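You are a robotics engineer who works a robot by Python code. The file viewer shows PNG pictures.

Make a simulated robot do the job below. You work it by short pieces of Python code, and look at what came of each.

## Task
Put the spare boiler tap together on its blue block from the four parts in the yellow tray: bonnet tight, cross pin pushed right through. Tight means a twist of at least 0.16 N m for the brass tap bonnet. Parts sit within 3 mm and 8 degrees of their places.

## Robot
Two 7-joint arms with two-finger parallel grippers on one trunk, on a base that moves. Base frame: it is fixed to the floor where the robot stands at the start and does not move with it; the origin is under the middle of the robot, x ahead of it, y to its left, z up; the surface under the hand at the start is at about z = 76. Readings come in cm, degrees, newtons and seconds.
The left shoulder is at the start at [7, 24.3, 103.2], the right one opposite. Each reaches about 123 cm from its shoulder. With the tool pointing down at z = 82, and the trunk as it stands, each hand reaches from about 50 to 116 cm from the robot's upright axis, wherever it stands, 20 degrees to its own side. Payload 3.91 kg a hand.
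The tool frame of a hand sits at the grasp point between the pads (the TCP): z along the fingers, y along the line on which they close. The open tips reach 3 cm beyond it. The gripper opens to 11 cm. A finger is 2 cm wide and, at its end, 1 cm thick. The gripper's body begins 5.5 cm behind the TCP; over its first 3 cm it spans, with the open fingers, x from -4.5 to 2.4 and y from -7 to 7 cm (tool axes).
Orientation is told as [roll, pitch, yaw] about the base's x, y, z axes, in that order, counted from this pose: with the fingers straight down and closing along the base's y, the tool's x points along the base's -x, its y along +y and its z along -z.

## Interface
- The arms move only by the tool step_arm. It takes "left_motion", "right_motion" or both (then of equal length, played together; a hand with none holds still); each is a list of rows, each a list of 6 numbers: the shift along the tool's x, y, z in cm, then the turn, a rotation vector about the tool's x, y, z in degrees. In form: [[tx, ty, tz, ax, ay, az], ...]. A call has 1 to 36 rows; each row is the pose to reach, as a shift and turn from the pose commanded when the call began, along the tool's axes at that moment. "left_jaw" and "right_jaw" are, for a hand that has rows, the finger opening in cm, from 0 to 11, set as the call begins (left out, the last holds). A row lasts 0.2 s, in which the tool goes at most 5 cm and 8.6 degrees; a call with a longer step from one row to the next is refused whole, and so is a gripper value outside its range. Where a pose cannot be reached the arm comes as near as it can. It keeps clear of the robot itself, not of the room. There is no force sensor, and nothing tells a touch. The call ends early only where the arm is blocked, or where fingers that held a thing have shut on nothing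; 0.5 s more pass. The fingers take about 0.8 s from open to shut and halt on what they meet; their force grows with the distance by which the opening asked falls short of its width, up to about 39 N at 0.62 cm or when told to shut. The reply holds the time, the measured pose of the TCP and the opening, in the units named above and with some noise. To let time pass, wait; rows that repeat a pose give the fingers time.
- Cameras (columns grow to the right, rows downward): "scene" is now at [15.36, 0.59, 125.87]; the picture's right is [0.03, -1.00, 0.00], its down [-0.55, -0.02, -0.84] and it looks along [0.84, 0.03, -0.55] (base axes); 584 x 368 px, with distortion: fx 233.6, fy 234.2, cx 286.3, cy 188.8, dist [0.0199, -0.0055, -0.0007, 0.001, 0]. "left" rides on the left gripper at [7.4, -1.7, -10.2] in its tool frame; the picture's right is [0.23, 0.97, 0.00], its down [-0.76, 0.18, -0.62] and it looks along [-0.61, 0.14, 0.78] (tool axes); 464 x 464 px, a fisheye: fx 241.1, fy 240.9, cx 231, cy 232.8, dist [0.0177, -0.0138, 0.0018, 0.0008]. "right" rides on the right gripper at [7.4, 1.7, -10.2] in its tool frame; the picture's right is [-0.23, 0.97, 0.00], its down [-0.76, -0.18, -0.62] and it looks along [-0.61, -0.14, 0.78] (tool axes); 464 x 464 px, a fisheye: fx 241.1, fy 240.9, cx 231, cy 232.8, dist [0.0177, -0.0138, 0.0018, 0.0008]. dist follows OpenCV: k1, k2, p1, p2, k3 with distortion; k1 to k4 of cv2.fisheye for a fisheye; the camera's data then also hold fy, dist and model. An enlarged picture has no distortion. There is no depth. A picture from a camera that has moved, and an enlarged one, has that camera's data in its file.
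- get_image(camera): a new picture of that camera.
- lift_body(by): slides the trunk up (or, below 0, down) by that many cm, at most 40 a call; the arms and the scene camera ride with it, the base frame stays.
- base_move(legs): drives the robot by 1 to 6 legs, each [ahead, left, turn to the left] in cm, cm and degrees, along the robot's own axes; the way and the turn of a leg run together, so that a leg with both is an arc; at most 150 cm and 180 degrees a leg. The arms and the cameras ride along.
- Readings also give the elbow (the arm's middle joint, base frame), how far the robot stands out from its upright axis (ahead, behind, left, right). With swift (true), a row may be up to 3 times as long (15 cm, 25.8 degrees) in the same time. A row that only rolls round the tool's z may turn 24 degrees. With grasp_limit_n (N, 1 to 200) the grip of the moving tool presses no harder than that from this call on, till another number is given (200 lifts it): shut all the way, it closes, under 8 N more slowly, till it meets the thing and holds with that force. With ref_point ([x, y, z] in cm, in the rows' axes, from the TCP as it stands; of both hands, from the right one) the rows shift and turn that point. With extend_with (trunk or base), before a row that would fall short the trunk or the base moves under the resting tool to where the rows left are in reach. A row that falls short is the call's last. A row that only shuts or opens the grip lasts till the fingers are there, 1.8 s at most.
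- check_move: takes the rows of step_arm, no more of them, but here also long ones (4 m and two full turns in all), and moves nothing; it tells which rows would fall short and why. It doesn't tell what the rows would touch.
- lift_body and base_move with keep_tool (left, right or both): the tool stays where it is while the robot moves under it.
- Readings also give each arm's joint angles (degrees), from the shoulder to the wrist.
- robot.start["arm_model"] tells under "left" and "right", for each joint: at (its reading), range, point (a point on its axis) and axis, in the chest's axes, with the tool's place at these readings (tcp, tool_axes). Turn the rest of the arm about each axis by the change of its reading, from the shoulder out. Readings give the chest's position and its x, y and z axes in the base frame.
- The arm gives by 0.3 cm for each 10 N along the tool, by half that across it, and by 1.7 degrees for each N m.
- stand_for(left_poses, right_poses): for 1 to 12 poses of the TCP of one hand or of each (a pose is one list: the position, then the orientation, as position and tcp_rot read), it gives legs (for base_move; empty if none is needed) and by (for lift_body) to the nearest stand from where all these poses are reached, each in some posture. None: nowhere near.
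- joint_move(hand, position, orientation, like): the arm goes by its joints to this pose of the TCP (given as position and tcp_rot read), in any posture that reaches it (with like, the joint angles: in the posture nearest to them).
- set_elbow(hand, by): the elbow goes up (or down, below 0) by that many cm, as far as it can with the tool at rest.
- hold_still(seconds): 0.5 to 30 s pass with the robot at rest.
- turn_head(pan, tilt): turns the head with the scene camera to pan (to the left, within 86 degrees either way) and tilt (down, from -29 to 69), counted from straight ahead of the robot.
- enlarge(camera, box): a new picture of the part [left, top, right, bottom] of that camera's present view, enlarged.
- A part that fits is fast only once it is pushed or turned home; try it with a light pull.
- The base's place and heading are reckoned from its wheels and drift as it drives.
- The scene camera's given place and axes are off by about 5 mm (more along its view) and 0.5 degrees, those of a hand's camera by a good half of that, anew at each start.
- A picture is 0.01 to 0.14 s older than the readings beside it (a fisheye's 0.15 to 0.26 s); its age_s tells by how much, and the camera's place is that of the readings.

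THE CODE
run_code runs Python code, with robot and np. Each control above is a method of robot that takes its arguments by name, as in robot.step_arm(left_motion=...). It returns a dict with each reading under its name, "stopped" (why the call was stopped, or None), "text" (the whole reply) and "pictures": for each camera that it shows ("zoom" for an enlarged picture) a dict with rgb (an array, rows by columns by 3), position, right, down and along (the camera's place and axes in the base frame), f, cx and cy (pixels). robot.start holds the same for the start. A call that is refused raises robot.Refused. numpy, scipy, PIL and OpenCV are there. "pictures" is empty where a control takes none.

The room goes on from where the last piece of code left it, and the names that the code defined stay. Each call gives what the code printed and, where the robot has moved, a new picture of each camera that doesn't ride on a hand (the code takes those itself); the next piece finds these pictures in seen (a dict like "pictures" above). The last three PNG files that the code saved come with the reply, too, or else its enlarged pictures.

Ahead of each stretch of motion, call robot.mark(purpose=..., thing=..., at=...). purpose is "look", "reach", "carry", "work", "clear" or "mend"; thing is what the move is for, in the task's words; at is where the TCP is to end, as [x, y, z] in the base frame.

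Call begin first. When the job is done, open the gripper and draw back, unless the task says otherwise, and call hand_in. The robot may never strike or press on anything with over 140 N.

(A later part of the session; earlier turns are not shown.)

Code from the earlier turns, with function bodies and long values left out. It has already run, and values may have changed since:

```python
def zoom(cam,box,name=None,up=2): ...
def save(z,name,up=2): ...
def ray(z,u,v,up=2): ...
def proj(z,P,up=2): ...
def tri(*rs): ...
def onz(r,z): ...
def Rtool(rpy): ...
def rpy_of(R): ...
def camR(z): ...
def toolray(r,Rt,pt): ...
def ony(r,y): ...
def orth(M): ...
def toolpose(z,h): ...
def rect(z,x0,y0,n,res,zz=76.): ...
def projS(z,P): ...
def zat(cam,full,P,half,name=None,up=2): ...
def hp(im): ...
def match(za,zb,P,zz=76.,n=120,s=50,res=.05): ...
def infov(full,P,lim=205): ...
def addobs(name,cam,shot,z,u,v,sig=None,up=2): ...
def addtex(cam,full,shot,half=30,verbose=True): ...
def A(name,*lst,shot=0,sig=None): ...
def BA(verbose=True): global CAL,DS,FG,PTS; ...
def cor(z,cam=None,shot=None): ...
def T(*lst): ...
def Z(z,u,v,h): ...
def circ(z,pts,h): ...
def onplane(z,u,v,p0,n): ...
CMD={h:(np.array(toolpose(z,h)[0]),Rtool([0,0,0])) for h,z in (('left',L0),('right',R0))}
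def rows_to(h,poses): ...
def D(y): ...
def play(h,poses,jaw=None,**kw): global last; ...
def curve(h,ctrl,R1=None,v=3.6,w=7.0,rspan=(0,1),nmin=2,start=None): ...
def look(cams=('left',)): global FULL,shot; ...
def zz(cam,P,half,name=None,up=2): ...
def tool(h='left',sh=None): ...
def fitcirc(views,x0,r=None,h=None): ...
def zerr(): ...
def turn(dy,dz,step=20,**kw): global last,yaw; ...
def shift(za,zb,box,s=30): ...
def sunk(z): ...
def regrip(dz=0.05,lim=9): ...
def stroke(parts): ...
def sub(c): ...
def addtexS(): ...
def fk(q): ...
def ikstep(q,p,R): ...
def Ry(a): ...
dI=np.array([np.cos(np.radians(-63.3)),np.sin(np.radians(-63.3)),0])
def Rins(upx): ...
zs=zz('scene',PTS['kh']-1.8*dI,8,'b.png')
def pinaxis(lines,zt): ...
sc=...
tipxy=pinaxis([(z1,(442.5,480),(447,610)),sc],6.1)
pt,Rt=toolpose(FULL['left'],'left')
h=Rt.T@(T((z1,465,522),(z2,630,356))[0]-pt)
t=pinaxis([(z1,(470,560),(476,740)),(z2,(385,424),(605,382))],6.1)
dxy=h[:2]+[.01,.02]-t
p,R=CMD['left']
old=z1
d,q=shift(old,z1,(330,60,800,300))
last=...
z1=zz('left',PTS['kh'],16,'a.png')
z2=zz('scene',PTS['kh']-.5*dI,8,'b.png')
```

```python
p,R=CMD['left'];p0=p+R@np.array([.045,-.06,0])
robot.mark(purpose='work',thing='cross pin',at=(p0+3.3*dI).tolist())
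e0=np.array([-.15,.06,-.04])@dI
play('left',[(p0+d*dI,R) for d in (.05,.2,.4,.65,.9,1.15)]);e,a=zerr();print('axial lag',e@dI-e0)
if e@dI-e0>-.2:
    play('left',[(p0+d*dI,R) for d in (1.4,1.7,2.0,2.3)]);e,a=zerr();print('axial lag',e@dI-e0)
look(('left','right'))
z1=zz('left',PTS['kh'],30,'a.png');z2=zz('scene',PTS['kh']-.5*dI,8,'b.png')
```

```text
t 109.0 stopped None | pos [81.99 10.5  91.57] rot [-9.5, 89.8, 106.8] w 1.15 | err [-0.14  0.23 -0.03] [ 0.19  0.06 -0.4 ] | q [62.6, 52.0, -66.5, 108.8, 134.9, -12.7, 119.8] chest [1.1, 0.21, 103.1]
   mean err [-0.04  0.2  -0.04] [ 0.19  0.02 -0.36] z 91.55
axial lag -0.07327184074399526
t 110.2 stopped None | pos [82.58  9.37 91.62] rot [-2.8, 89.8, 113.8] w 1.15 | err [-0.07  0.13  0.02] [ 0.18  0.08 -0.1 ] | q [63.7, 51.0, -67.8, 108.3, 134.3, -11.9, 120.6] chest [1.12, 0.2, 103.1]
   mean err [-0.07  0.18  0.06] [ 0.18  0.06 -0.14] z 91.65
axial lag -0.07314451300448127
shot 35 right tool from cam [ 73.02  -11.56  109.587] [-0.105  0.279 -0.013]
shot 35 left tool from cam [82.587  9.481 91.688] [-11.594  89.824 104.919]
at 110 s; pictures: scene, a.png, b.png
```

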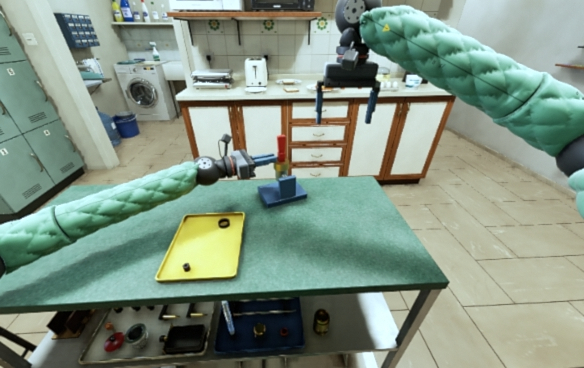

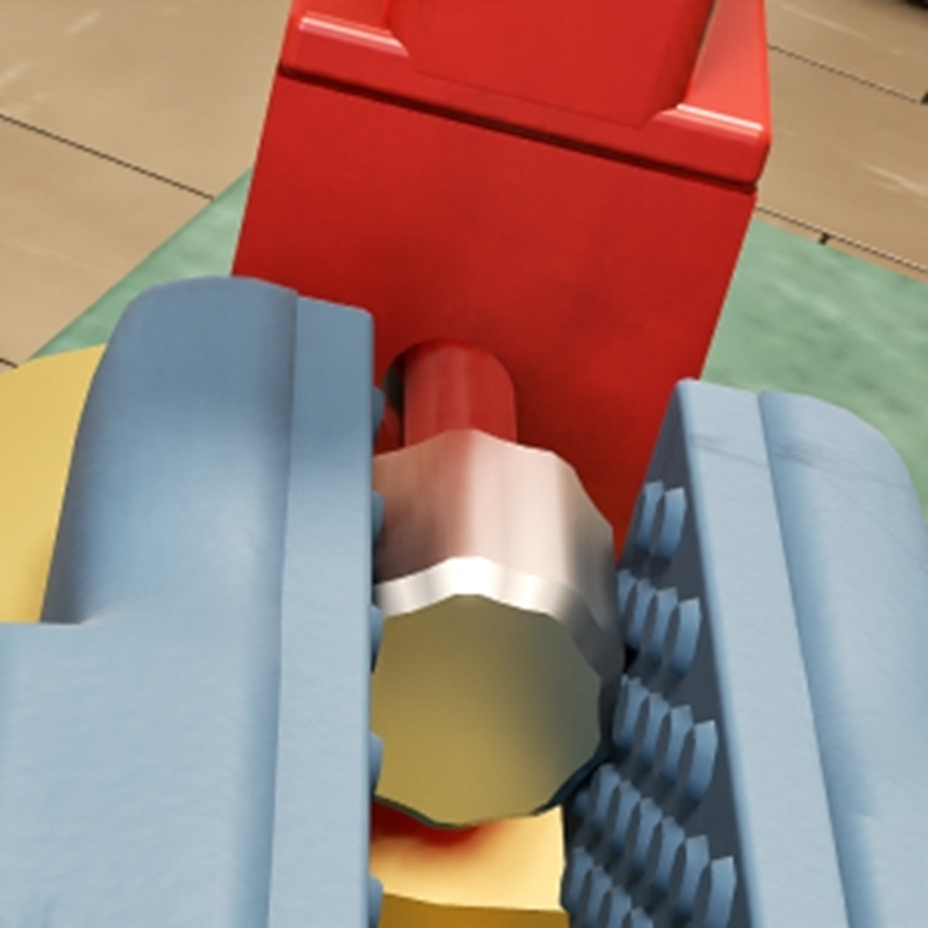

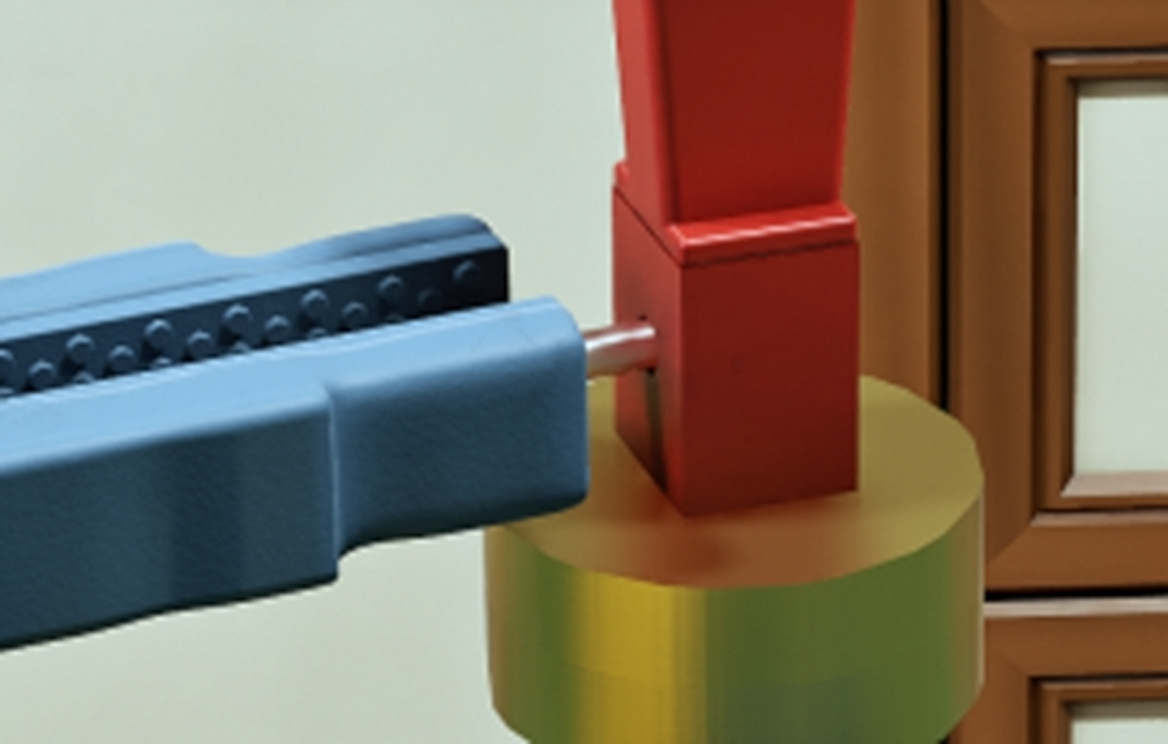

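```python
p0=p0+R@np.array([-.08,-.02,0])
play('left',[(p0+d*dI,R) for d in (2.5,2.8,3.1,3.35,3.55,3.65,3.65)]);e,a=zerr();print('axial lag',e@dI-e0)
look(('left','right'))
z1=zz('left',PTS['kh'],35,'a.png');z2=zz('scene',PTS['kh']-.5*dI,8,'b.png');z3=zz('right',PTS['kh'],25,'c.png')
```

```text
t 111.7 stopped None | pos [83.02  8.38 91.41] rot [3.9, 89.8, 120.3] w 1.15 | err [-0.26  0.33 -0.11] [ 0.17  0.1  -0.3 ] | q [64.5, 49.7, -68.8, 107.4, 133.7, -11.3, 121.1] chest [1.09, 0.22, 103.1]
   mean err [-0.22  0.25 -0.05] [ 0.13  0.08 -0.32] z 91.47
axial lag -0.20272184354058137
shot 36 right tool from cam [ 72.992 -11.53  109.599] [-0.113  0.267 -0.002]
shot 36 left tool from cam [83.087  8.212 91.522] [ 10.731  89.893 127.084]
at 112 s; pictures: scene, a.png, b.png, c.png
```

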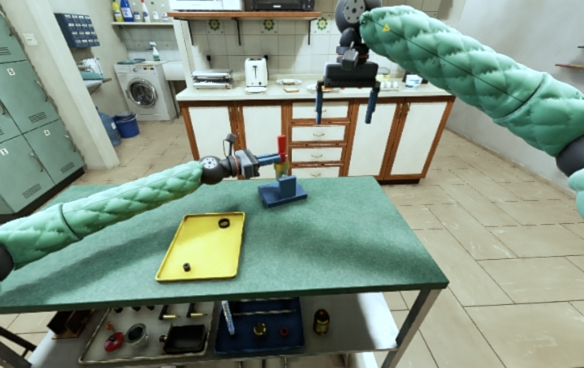

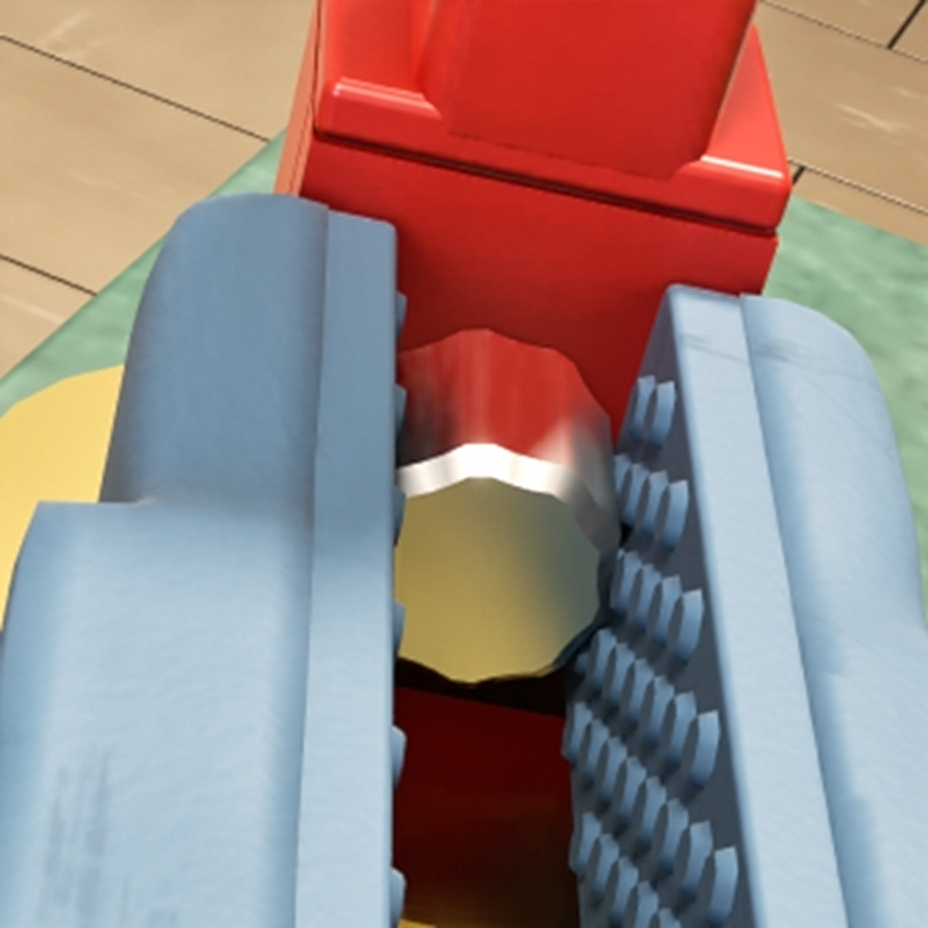

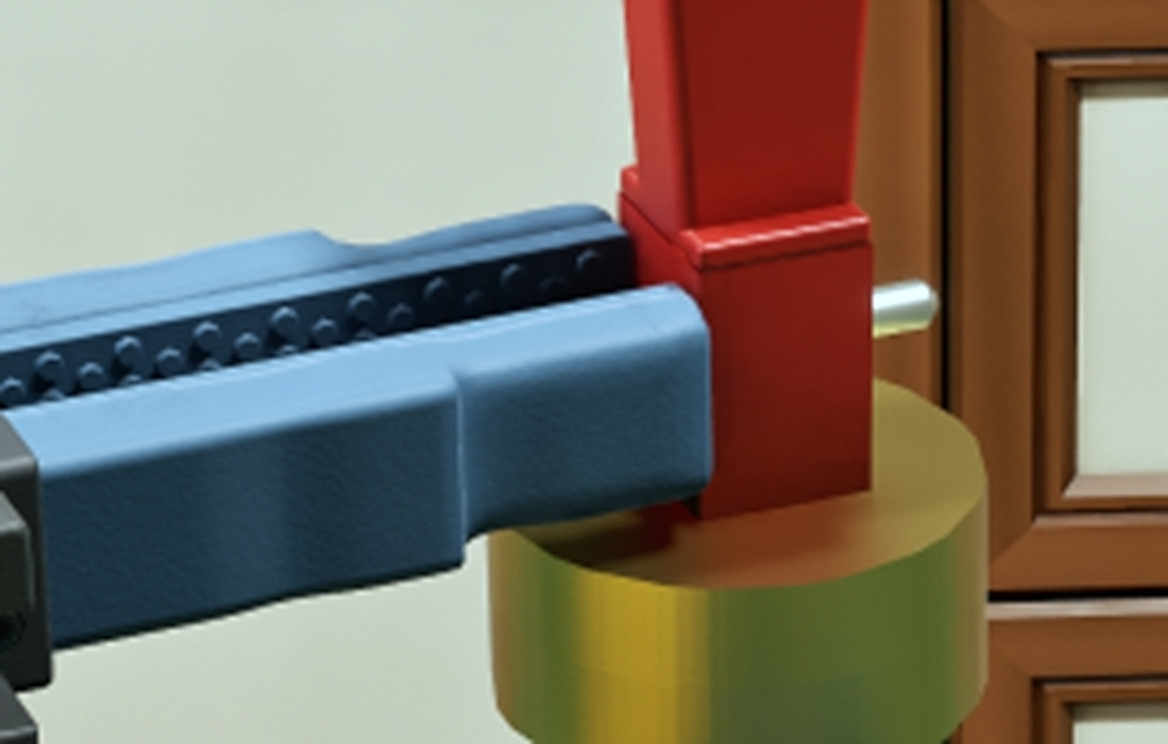

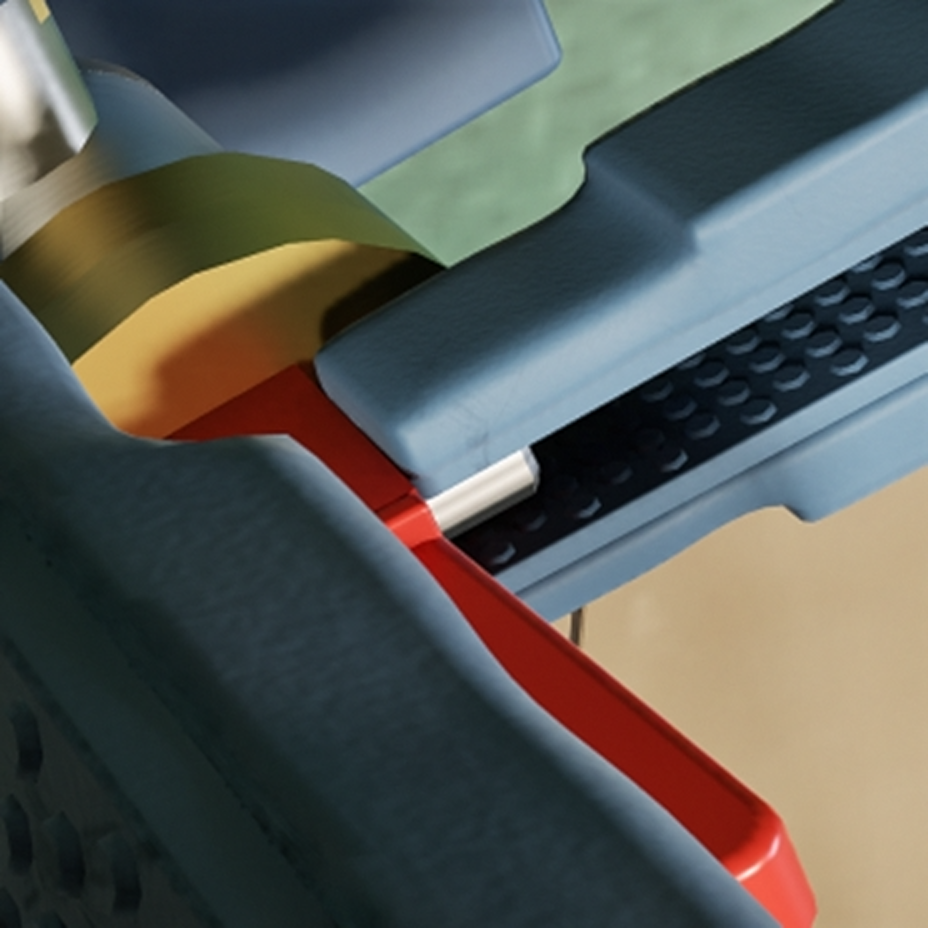

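```python
pt,Rt=toolpose(FULL['left'],'left')
print('lever face in tool',[Rt.T@(T((z1,*a),(z2,*b))[0]-pt) for a,b in (((778,237),(699,270)),((314,136),(619,195)))])
play('left',[(p0+d*dI,R) for d in (3.78,3.88,3.88)]);e,a=zerr();print('axial lag',e@dI-e0)
look(('left',));za=zz('scene',PTS['kh']-.5*dI,8,'a.png')
play('left',[(p0+d*dI,R) for d in (3.6,3.3,3.05,2.95,2.95)]);e,a=zerr();print('axial lag',e@dI-e0)
look(('left','right'));zb=zz('scene',PTS['kh']-.5*dI,8,'b.png');z1=zz('left',PTS['kh'],35,'c.png')
```

```text
lever face in tool [array([1.328, 1.062, 2.965]), array([ 1.287, -1.092,  2.969])]
t 112.4 stopped None | pos [83.04  8.37 91.41] rot [-0.8, 89.8, 115.5] w 1.15 | err [-0.34  0.53 -0.11] [ 0.18  0.09 -0.4 ] | q [64.7, 49.6, -69.0, 107.3, 133.7, -11.4, 121.2] chest [1.04, 0.28, 103.1]
   mean err [-0.31  0.44 -0.05] [ 0.17  0.08 -0.41] z 91.47
axial lag -0.413531194290445
shot 37 left tool from cam [83.104  8.198 91.529] [  0.385  89.827 116.674]
t 113.5 stopped None | pos [83.    8.91 91.48] rot [-6.5, 89.8, 110.0] w 1.15 | err [ 0.04  0.24 -0.04] [ 0.19  0.07 -0.2 ] | q [64.1, 50.3, -68.3, 107.8, 133.8, -11.5, 121.0] chest [1.12, 0.2, 103.1]
   mean err [-0.01  0.15 -0.03] [ 0.14  0.06 -0.18] z 91.49
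axial lag -0.015320392936227861
shot 38 right tool from cam [ 73.002 -11.569 109.599] [-0.1    0.266 -0.014]
shot 38 left tool from cam [82.894  8.722 91.493] [  0.122  89.905 116.67 ]
at 114 s; pictures: scene, a.png, b.png, c.png
```

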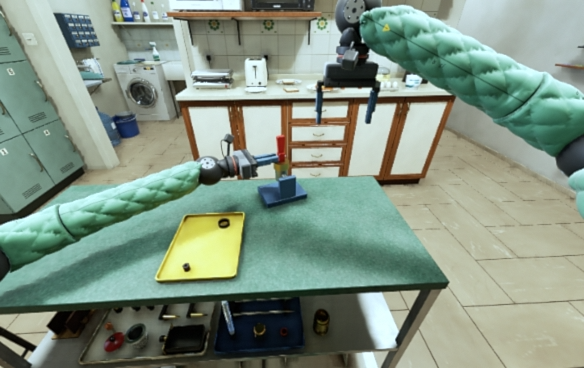

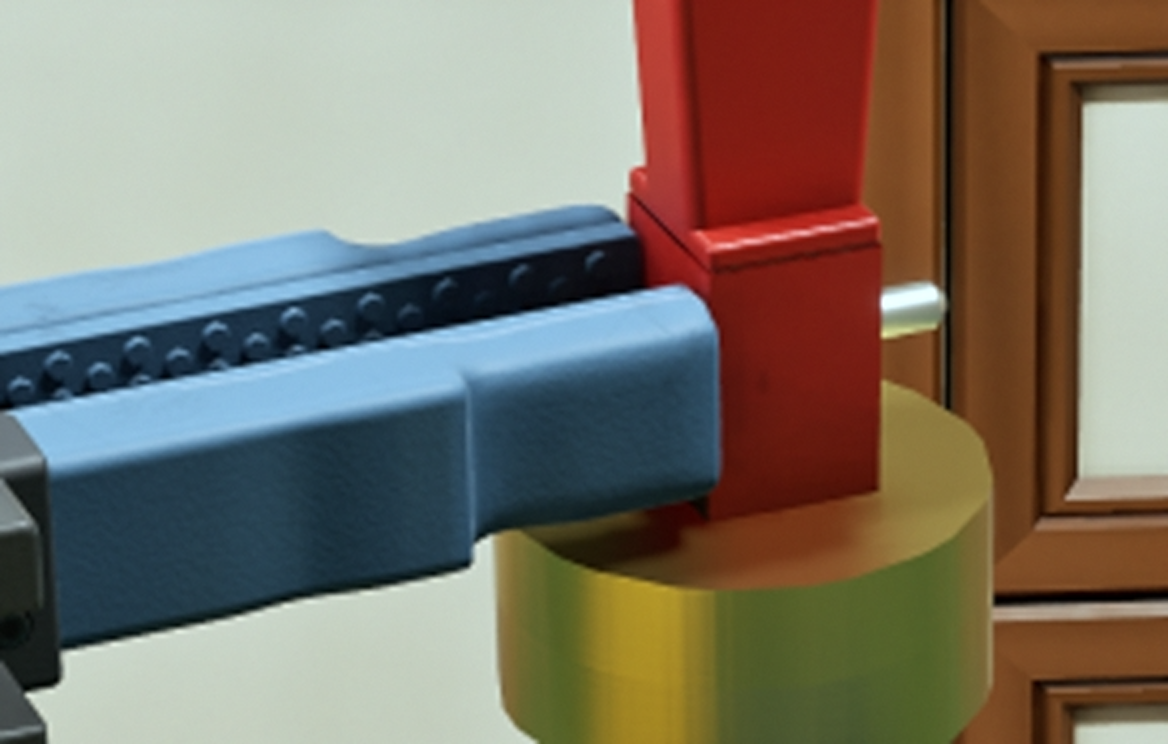

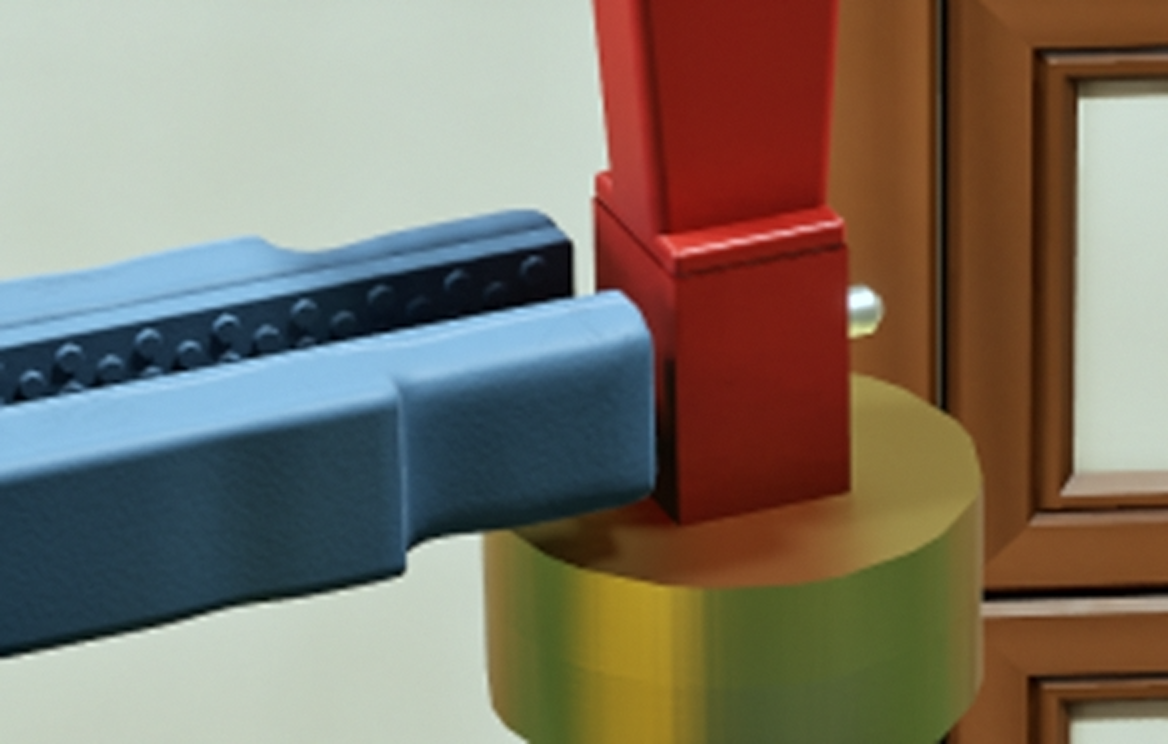

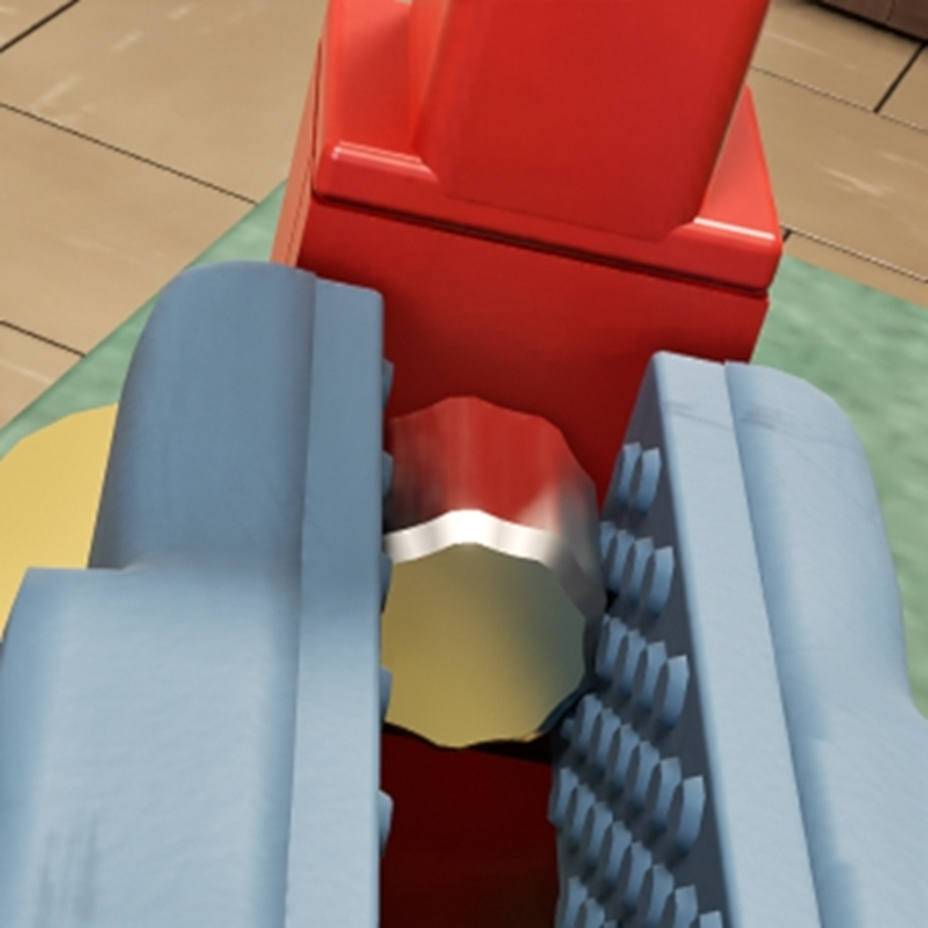

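```python
pt,Rt=toolpose(FULL['left'],'left')
def oncyl(z,u,v,c,r):
    o,d=toolray(ray(cor(z),u,v),Rt,pt);a=d[:2]@d[:2];b=2*(o[:2]-c)@d[:2];cc=(o[:2]-c)@(o[:2]-c)-r*r
    return o+d*(-b-np.sqrt(b*b-4*a*cc))/(2*a)
for cx in (-.1,-.05,0): print(cx,oncyl(z1,470,397,np.array([cx,0]),.66),oncyl(z1,470,510,np.array([cx,0]),.66))
print('finger corner',onz(toolray(ray(cor(z1),384,291),Rt,pt),2.99),onz(toolray(ray(cor(z1),655,350),Rt,pt),2.99))
z3=zz('right',pt+Rt@[0,0,2.8],14,'a.png');z2=zz('scene',PTS['kh']+[0,0,-3],30,'b.png')
```

```text
-0.1 [ 0.548 -0.127  2.984] [ 0.544 -0.145  1.952]
-0.05 [ 0.595 -0.141  2.894] [ 0.591 -0.159  1.87 ]
0 [ 0.642 -0.154  2.804] [ 0.637 -0.172  1.788]
finger corner [ 0.982 -0.642  2.99 ] [0.978 0.65  2.99 ]
at 114 s; pictures: a.png, b.png
```

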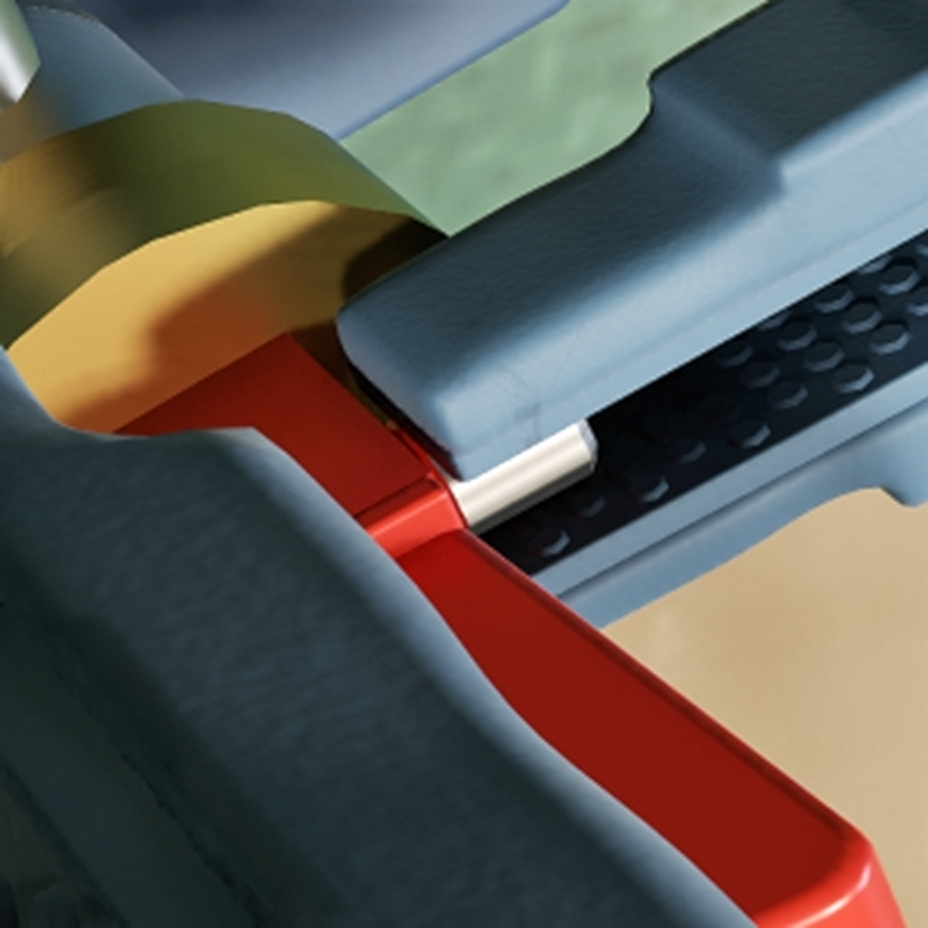

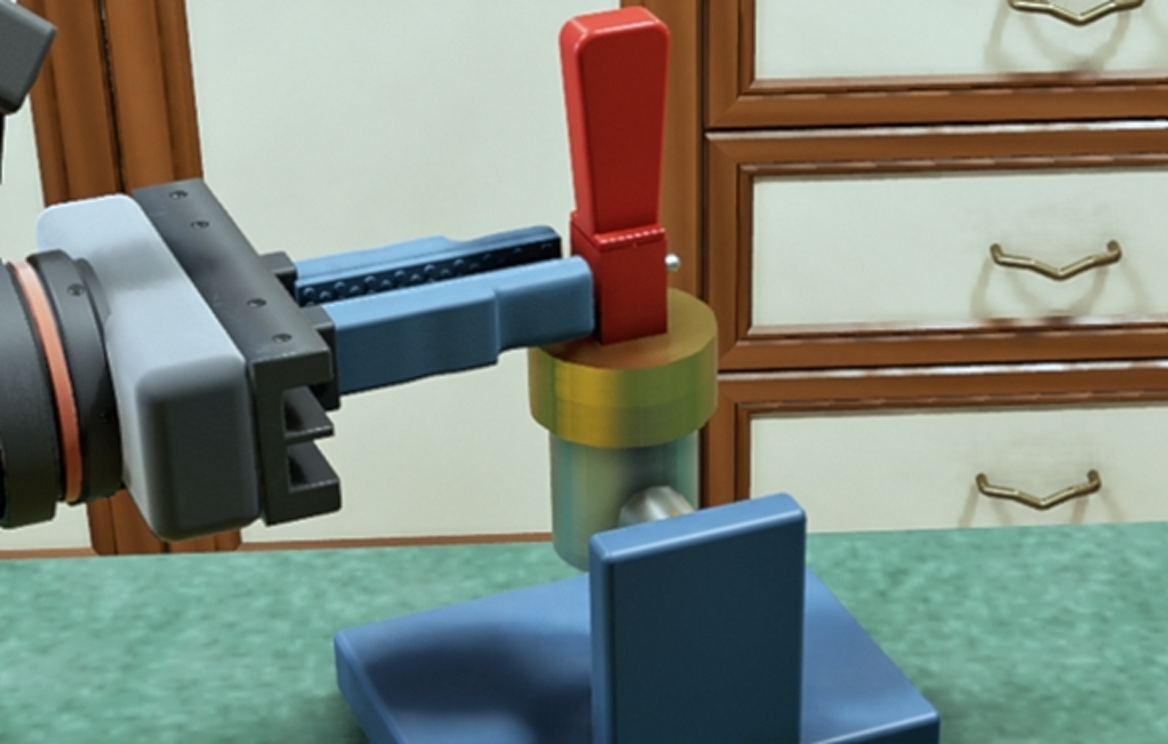

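```python
robot.mark(purpose='work',thing='cross pin',at=(p0+3.25*dI).tolist())
p0=p0+R@np.array([-.04,0,0])
play('left',[CMD['left']],jaw=1.9)
play('left',[(p0+d*dI,R) for d in (2.75,2.62)])
play('left',[CMD['left']],jaw=0)
assert 1.0<last['left_width']<1.4
play('left',[(p0+d*dI,R) for d in (2.85,3.1,3.35,3.55,3.7,3.72)]);e,a=zerr();print('axial lag',e@dI-e0)
look(('left','right'));zb=zz('scene',PTS['kh']-.5*dI,8,'a.png');z1=zz('left',PTS['kh'],35,'b.png');z3=zz('right',PTS['kh'],14,'c.png')
```

```text
t 114.1 stopped None | pos [82.92  8.68 91.46] rot [-83.7, 89.7, 32.8] w 1.95 | err [-0.04  0.01 -0.06] [ 0.16 -0.25 -0.2 ] | q [63.7, 50.2, -67.9, 107.8, 133.8, -11.6, 120.6] chest [1.13, 0.2, 103.1]
t 114.7 stopped None | pos [82.73  9.12 91.44] rot [-82.1, 89.8, 34.4] w 1.95 | err [-0.08  0.15 -0.04] [ 0.11 -0.16 -0.2 ] | q [63.5, 50.5, -67.6, 108.0, 133.9, -11.7, 120.5] chest [1.12, 0.2, 103.1]
t 115.3 stopped None | pos [82.71  9.01 91.5 ] rot [-89.7, 89.8, 26.8] w 1.16 | err [-0.1   0.04  0.02] [ 0.09 -0.18 -0.2 ] | q [63.3, 50.4, -67.5, 108.0, 133.9, -11.8, 120.4] chest [1.13, 0.2, 103.1]
t 116.7 stopped None | pos [83.05  8.52 91.39] rot [-34.9, 89.7, 81.6] w 1.16 | err [-0.26  0.54 -0.09] [ 0.3  -0.04 -0.2 ] | q [64.2, 49.8, -68.5, 107.5, 133.5, -11.5, 121.1] chest [0.88, 0.21, 103.08]
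   mean err [-0.3   0.51 -0.02] [ 0.17 -0.04 -0.23] z 91.46
axial lag -0.4732076863157781
shot 39 right tool from cam [ 73.078 -11.489 109.655] [-0.124  0.143  0.106]
shot 39 left tool from cam [82.957  8.47  91.526] [-76.789  89.945  39.656]
at 117 s; pictures: scene, a.png, b.png, c.png
```

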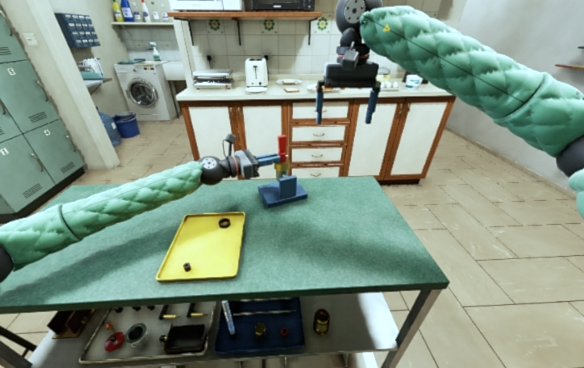

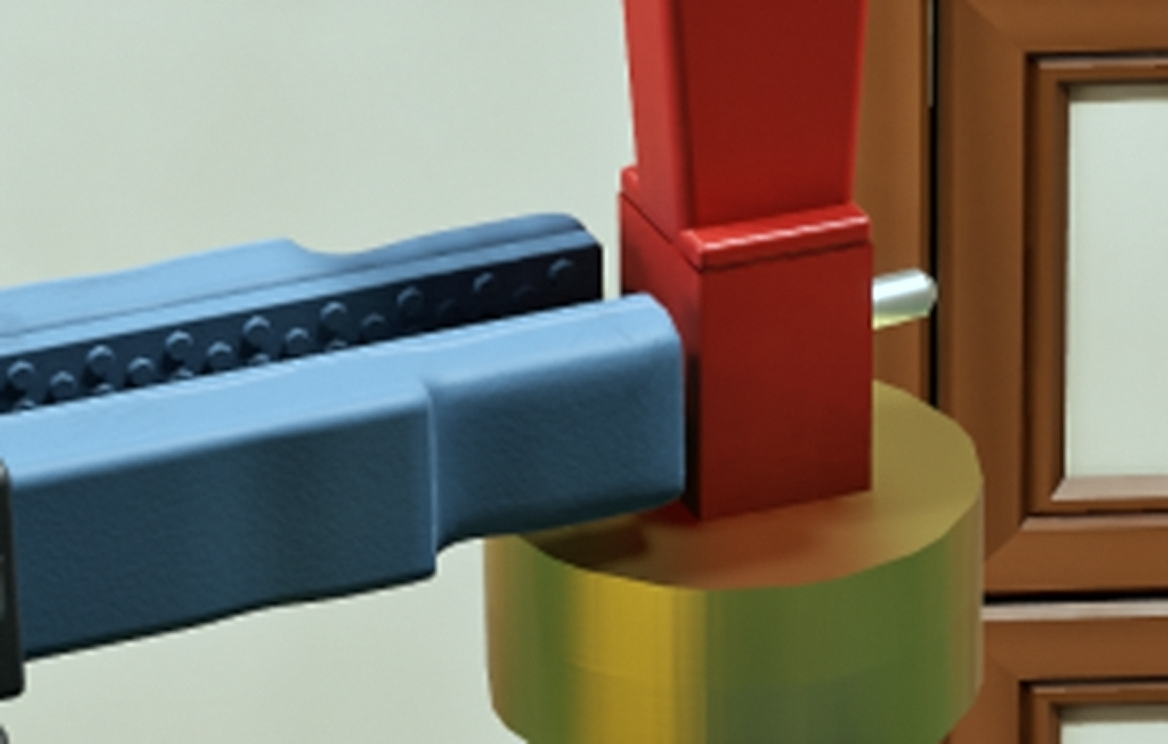

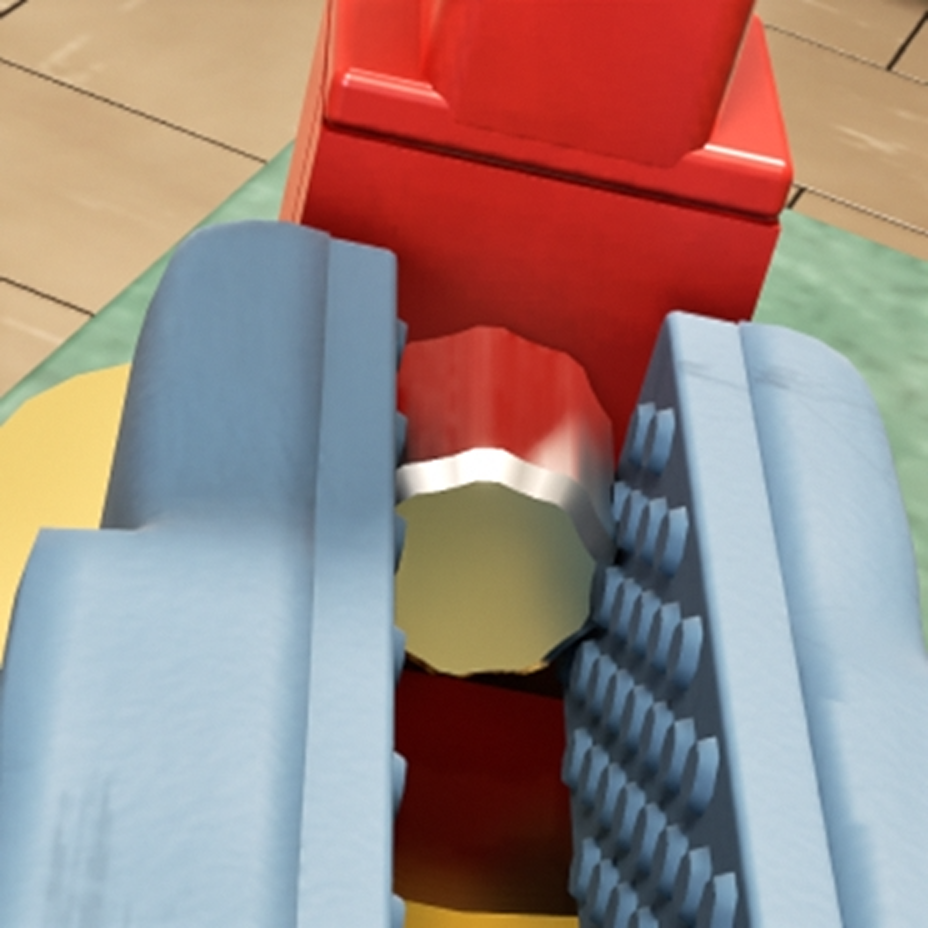

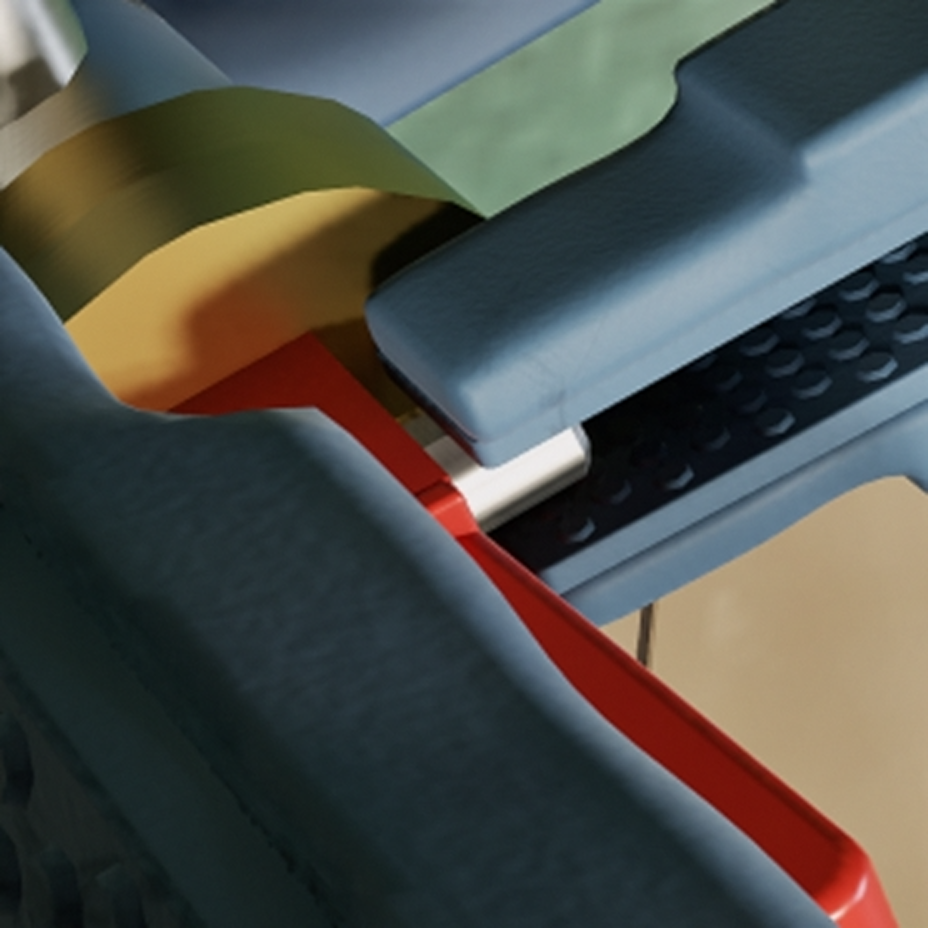

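```python
ZH=zb
def state(name):
    look(('left',));z=zz('scene',PTS['kh']-.5*dI,8,name)
    l,_=shift(ZH,z,(660,200,850,280));b,_=shift(ZH,z,(900,560,1000,700));t,q=shift(ZH,z,(896,272,938,322));f,_=shift(ZH,z,(380,330,520,600))
    print('px vs bonnet: lever',(l-b)[0].round(1),'fingers',(f-b)[0].round(1),'pin vs lever',(f-l)[0].round(1),(t-l)[0].round(1));return (f-l)[0]
play('left',[(p0+d*dI,R) for d in (3.45,3.2,3.05,2.98)]);e,a=zerr();print('axial lag',e@dI-e0)
s_=state('a.png')
```

```text
t 117.9 stopped None | pos [82.86  8.81 91.45] rot [-87.7, 90.0, 28.9] w 1.16 | err [-0.11  0.17 -0.03] [-0.  -0.  -0.1] | q [63.6, 50.2, -67.8, 107.8, 133.6, -11.6, 120.8] chest [1.01, 0.11, 103.06]
   mean err [-0.11  0.14  0.03] [ 0.03 -0.06 -0.08] z 91.51
axial lag -0.051489331048138215
shot 40 left tool from cam [82.871  8.754 91.566] [-89.564  89.867  27.079]
px vs bonnet: lever -26.2 fingers -20.5 pin vs lever 5.7 0.5
at 118 s; pictures: scene, a.png
```

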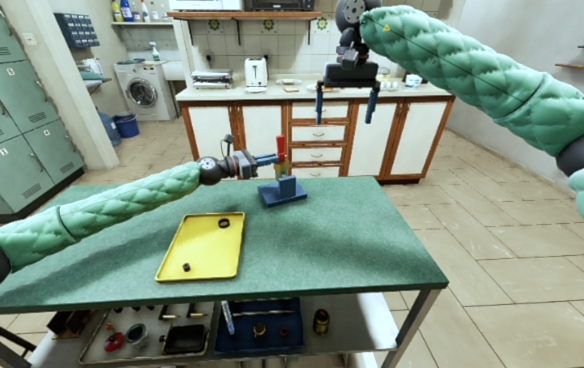

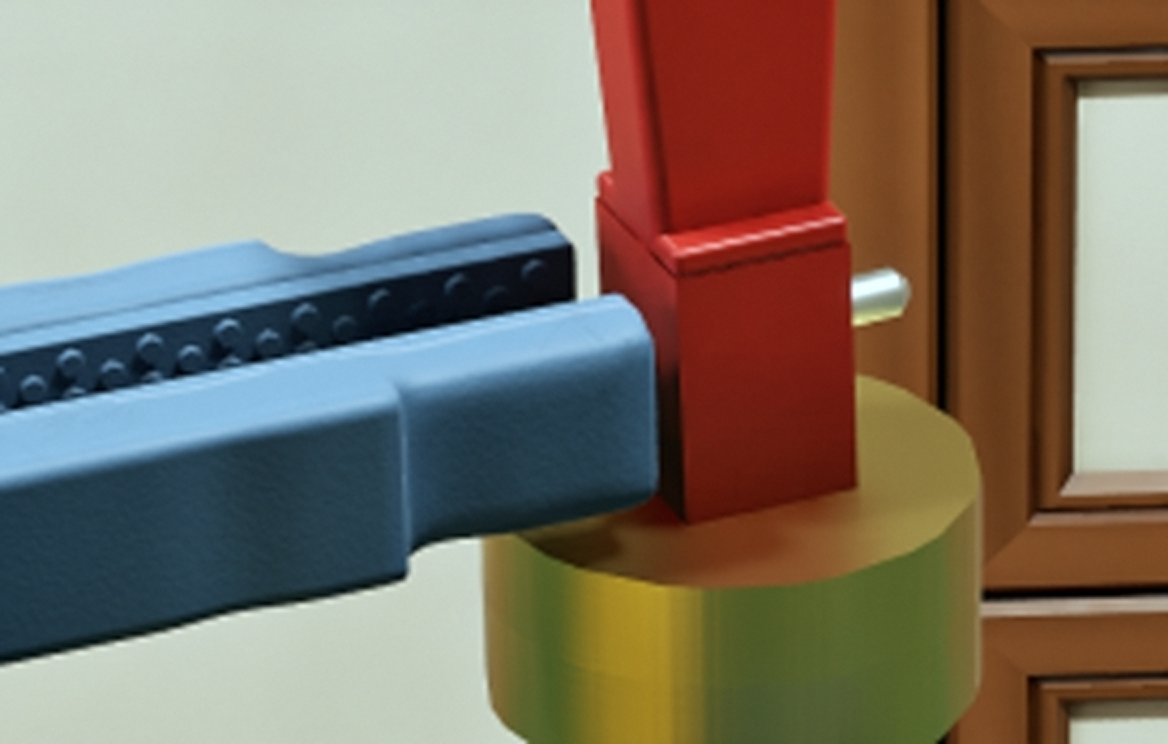

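```python
play('left',[(p0+d*dI,R) for d in (2.9,2.86)]);e,a=zerr();print('axial lag',e@dI-e0)
s_=state('a.png')
```

```text
t 118.7 stopped None | pos [82.85  8.97 91.44] rot [-86.7, 89.9, 29.9] w 1.16 | err [-0.07  0.22 -0.04] [ 0.05 -0.09 -0.1 ] | q [63.5, 50.2, -67.6, 107.8, 133.7, -11.7, 120.8] chest [1.0, 0.12, 103.06]
   mean err [-0.07  0.23  0.04] [ 0.04 -0.09 -0.08] z 91.51
axial lag -0.12056749830800417
shot 41 left tool from cam [82.845  8.999 91.59 ] [-99.025  89.91   17.606]
px vs bonnet: lever -32.1 fingers -37.4 pin vs lever -5.3 -5.6
at 119 s; pictures: scene, a.png
```

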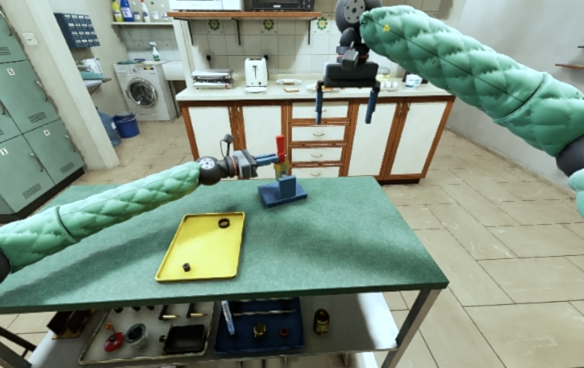

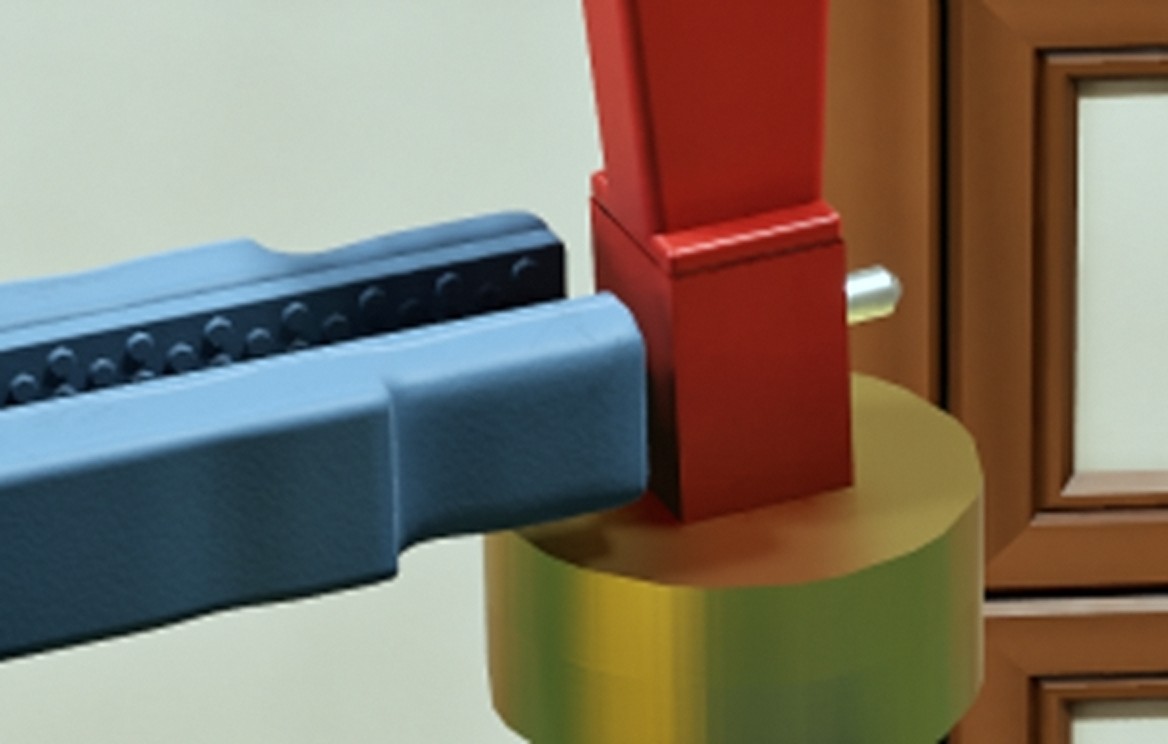

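```python
play('left',[(p0+d*dI,R) for d in (3.05,3.22,3.3)]);e,a=zerr();print('axial lag',e@dI-e0)
state(None)
p=CMD['left'][0];end=p-10*dI+[0,0,4]
robot.mark(purpose='clear',thing='cross pin',at=end.tolist())
play('left',[CMD['left']],jaw=4.5)
look(('left',));z0=zz('left',PTS['kh'],45)
play('left',curve('left',[p-3*dI,p-7*dI,end],v=2.5));print(last['left_elbow'])
look(('left','right'));z2=zz('scene',PTS['kh']-.5*dI,12,'a.png');z1=zz('left',PTS['kh'],30,'b.png');z3=zz('right',PTS['kh'],25,'c.png')
```

```text
t 119.5 stopped None | pos [82.98  8.64 91.51] rot [-52.6, 89.8, 64.0] w 1.16 | err [-0.14  0.28  0.03] [ 0.18 -0.09 -0.1 ] | q [63.9, 49.9, -68.1, 107.6, 133.5, -11.6, 121.0] chest [0.98, 0.14, 103.06]
   mean err [-0.1   0.27  0.02] [ 0.13 -0.09 -0.14] z 91.5
axial lag -0.15972583420573633
shot 42 left tool from cam [83.066  8.608 91.493] [-81.648  89.875  34.863]
px vs bonnet: lever -13.8 fingers -7.2 pin vs lever 6.7 5.5
t 120.3 stopped None | pos [83.12  8.39 91.47] rot [-23.7, 89.9, 93.1] w 4.52 | err [ 0.    0.03 -0.01] [0.1  0.01 0.1 ] | q [64.4, 50.0, -68.8, 107.7, 133.3, -10.9, 121.5] chest [1.02, 0.11, 103.06]
shot 43 left tool from cam [82.988  8.488 91.543] [147.509  89.984 -95.598]
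t 122.1 stopped None | pos [78.64 17.32 95.53] rot [-24.5, 89.9, 92.4] w 4.52 | err [0.01 0.03 0.05] [0.1 0.  0.2] | q [61.0, 59.9, -61.7, 113.7, 138.6, -15.8, 119.9] chest [0.92, 0.15, 102.95]
[33.98, 69.63, 90.19]
shot 44 right tool from cam [ 73.157 -11.731 109.644] [-0.101  0.225 -0.101]
shot 44 left tool from cam [78.415 17.32  95.541] [-19.226  89.891  97.6  ]
at 122 s; pictures: scene, a.png, b.png, c.png
```

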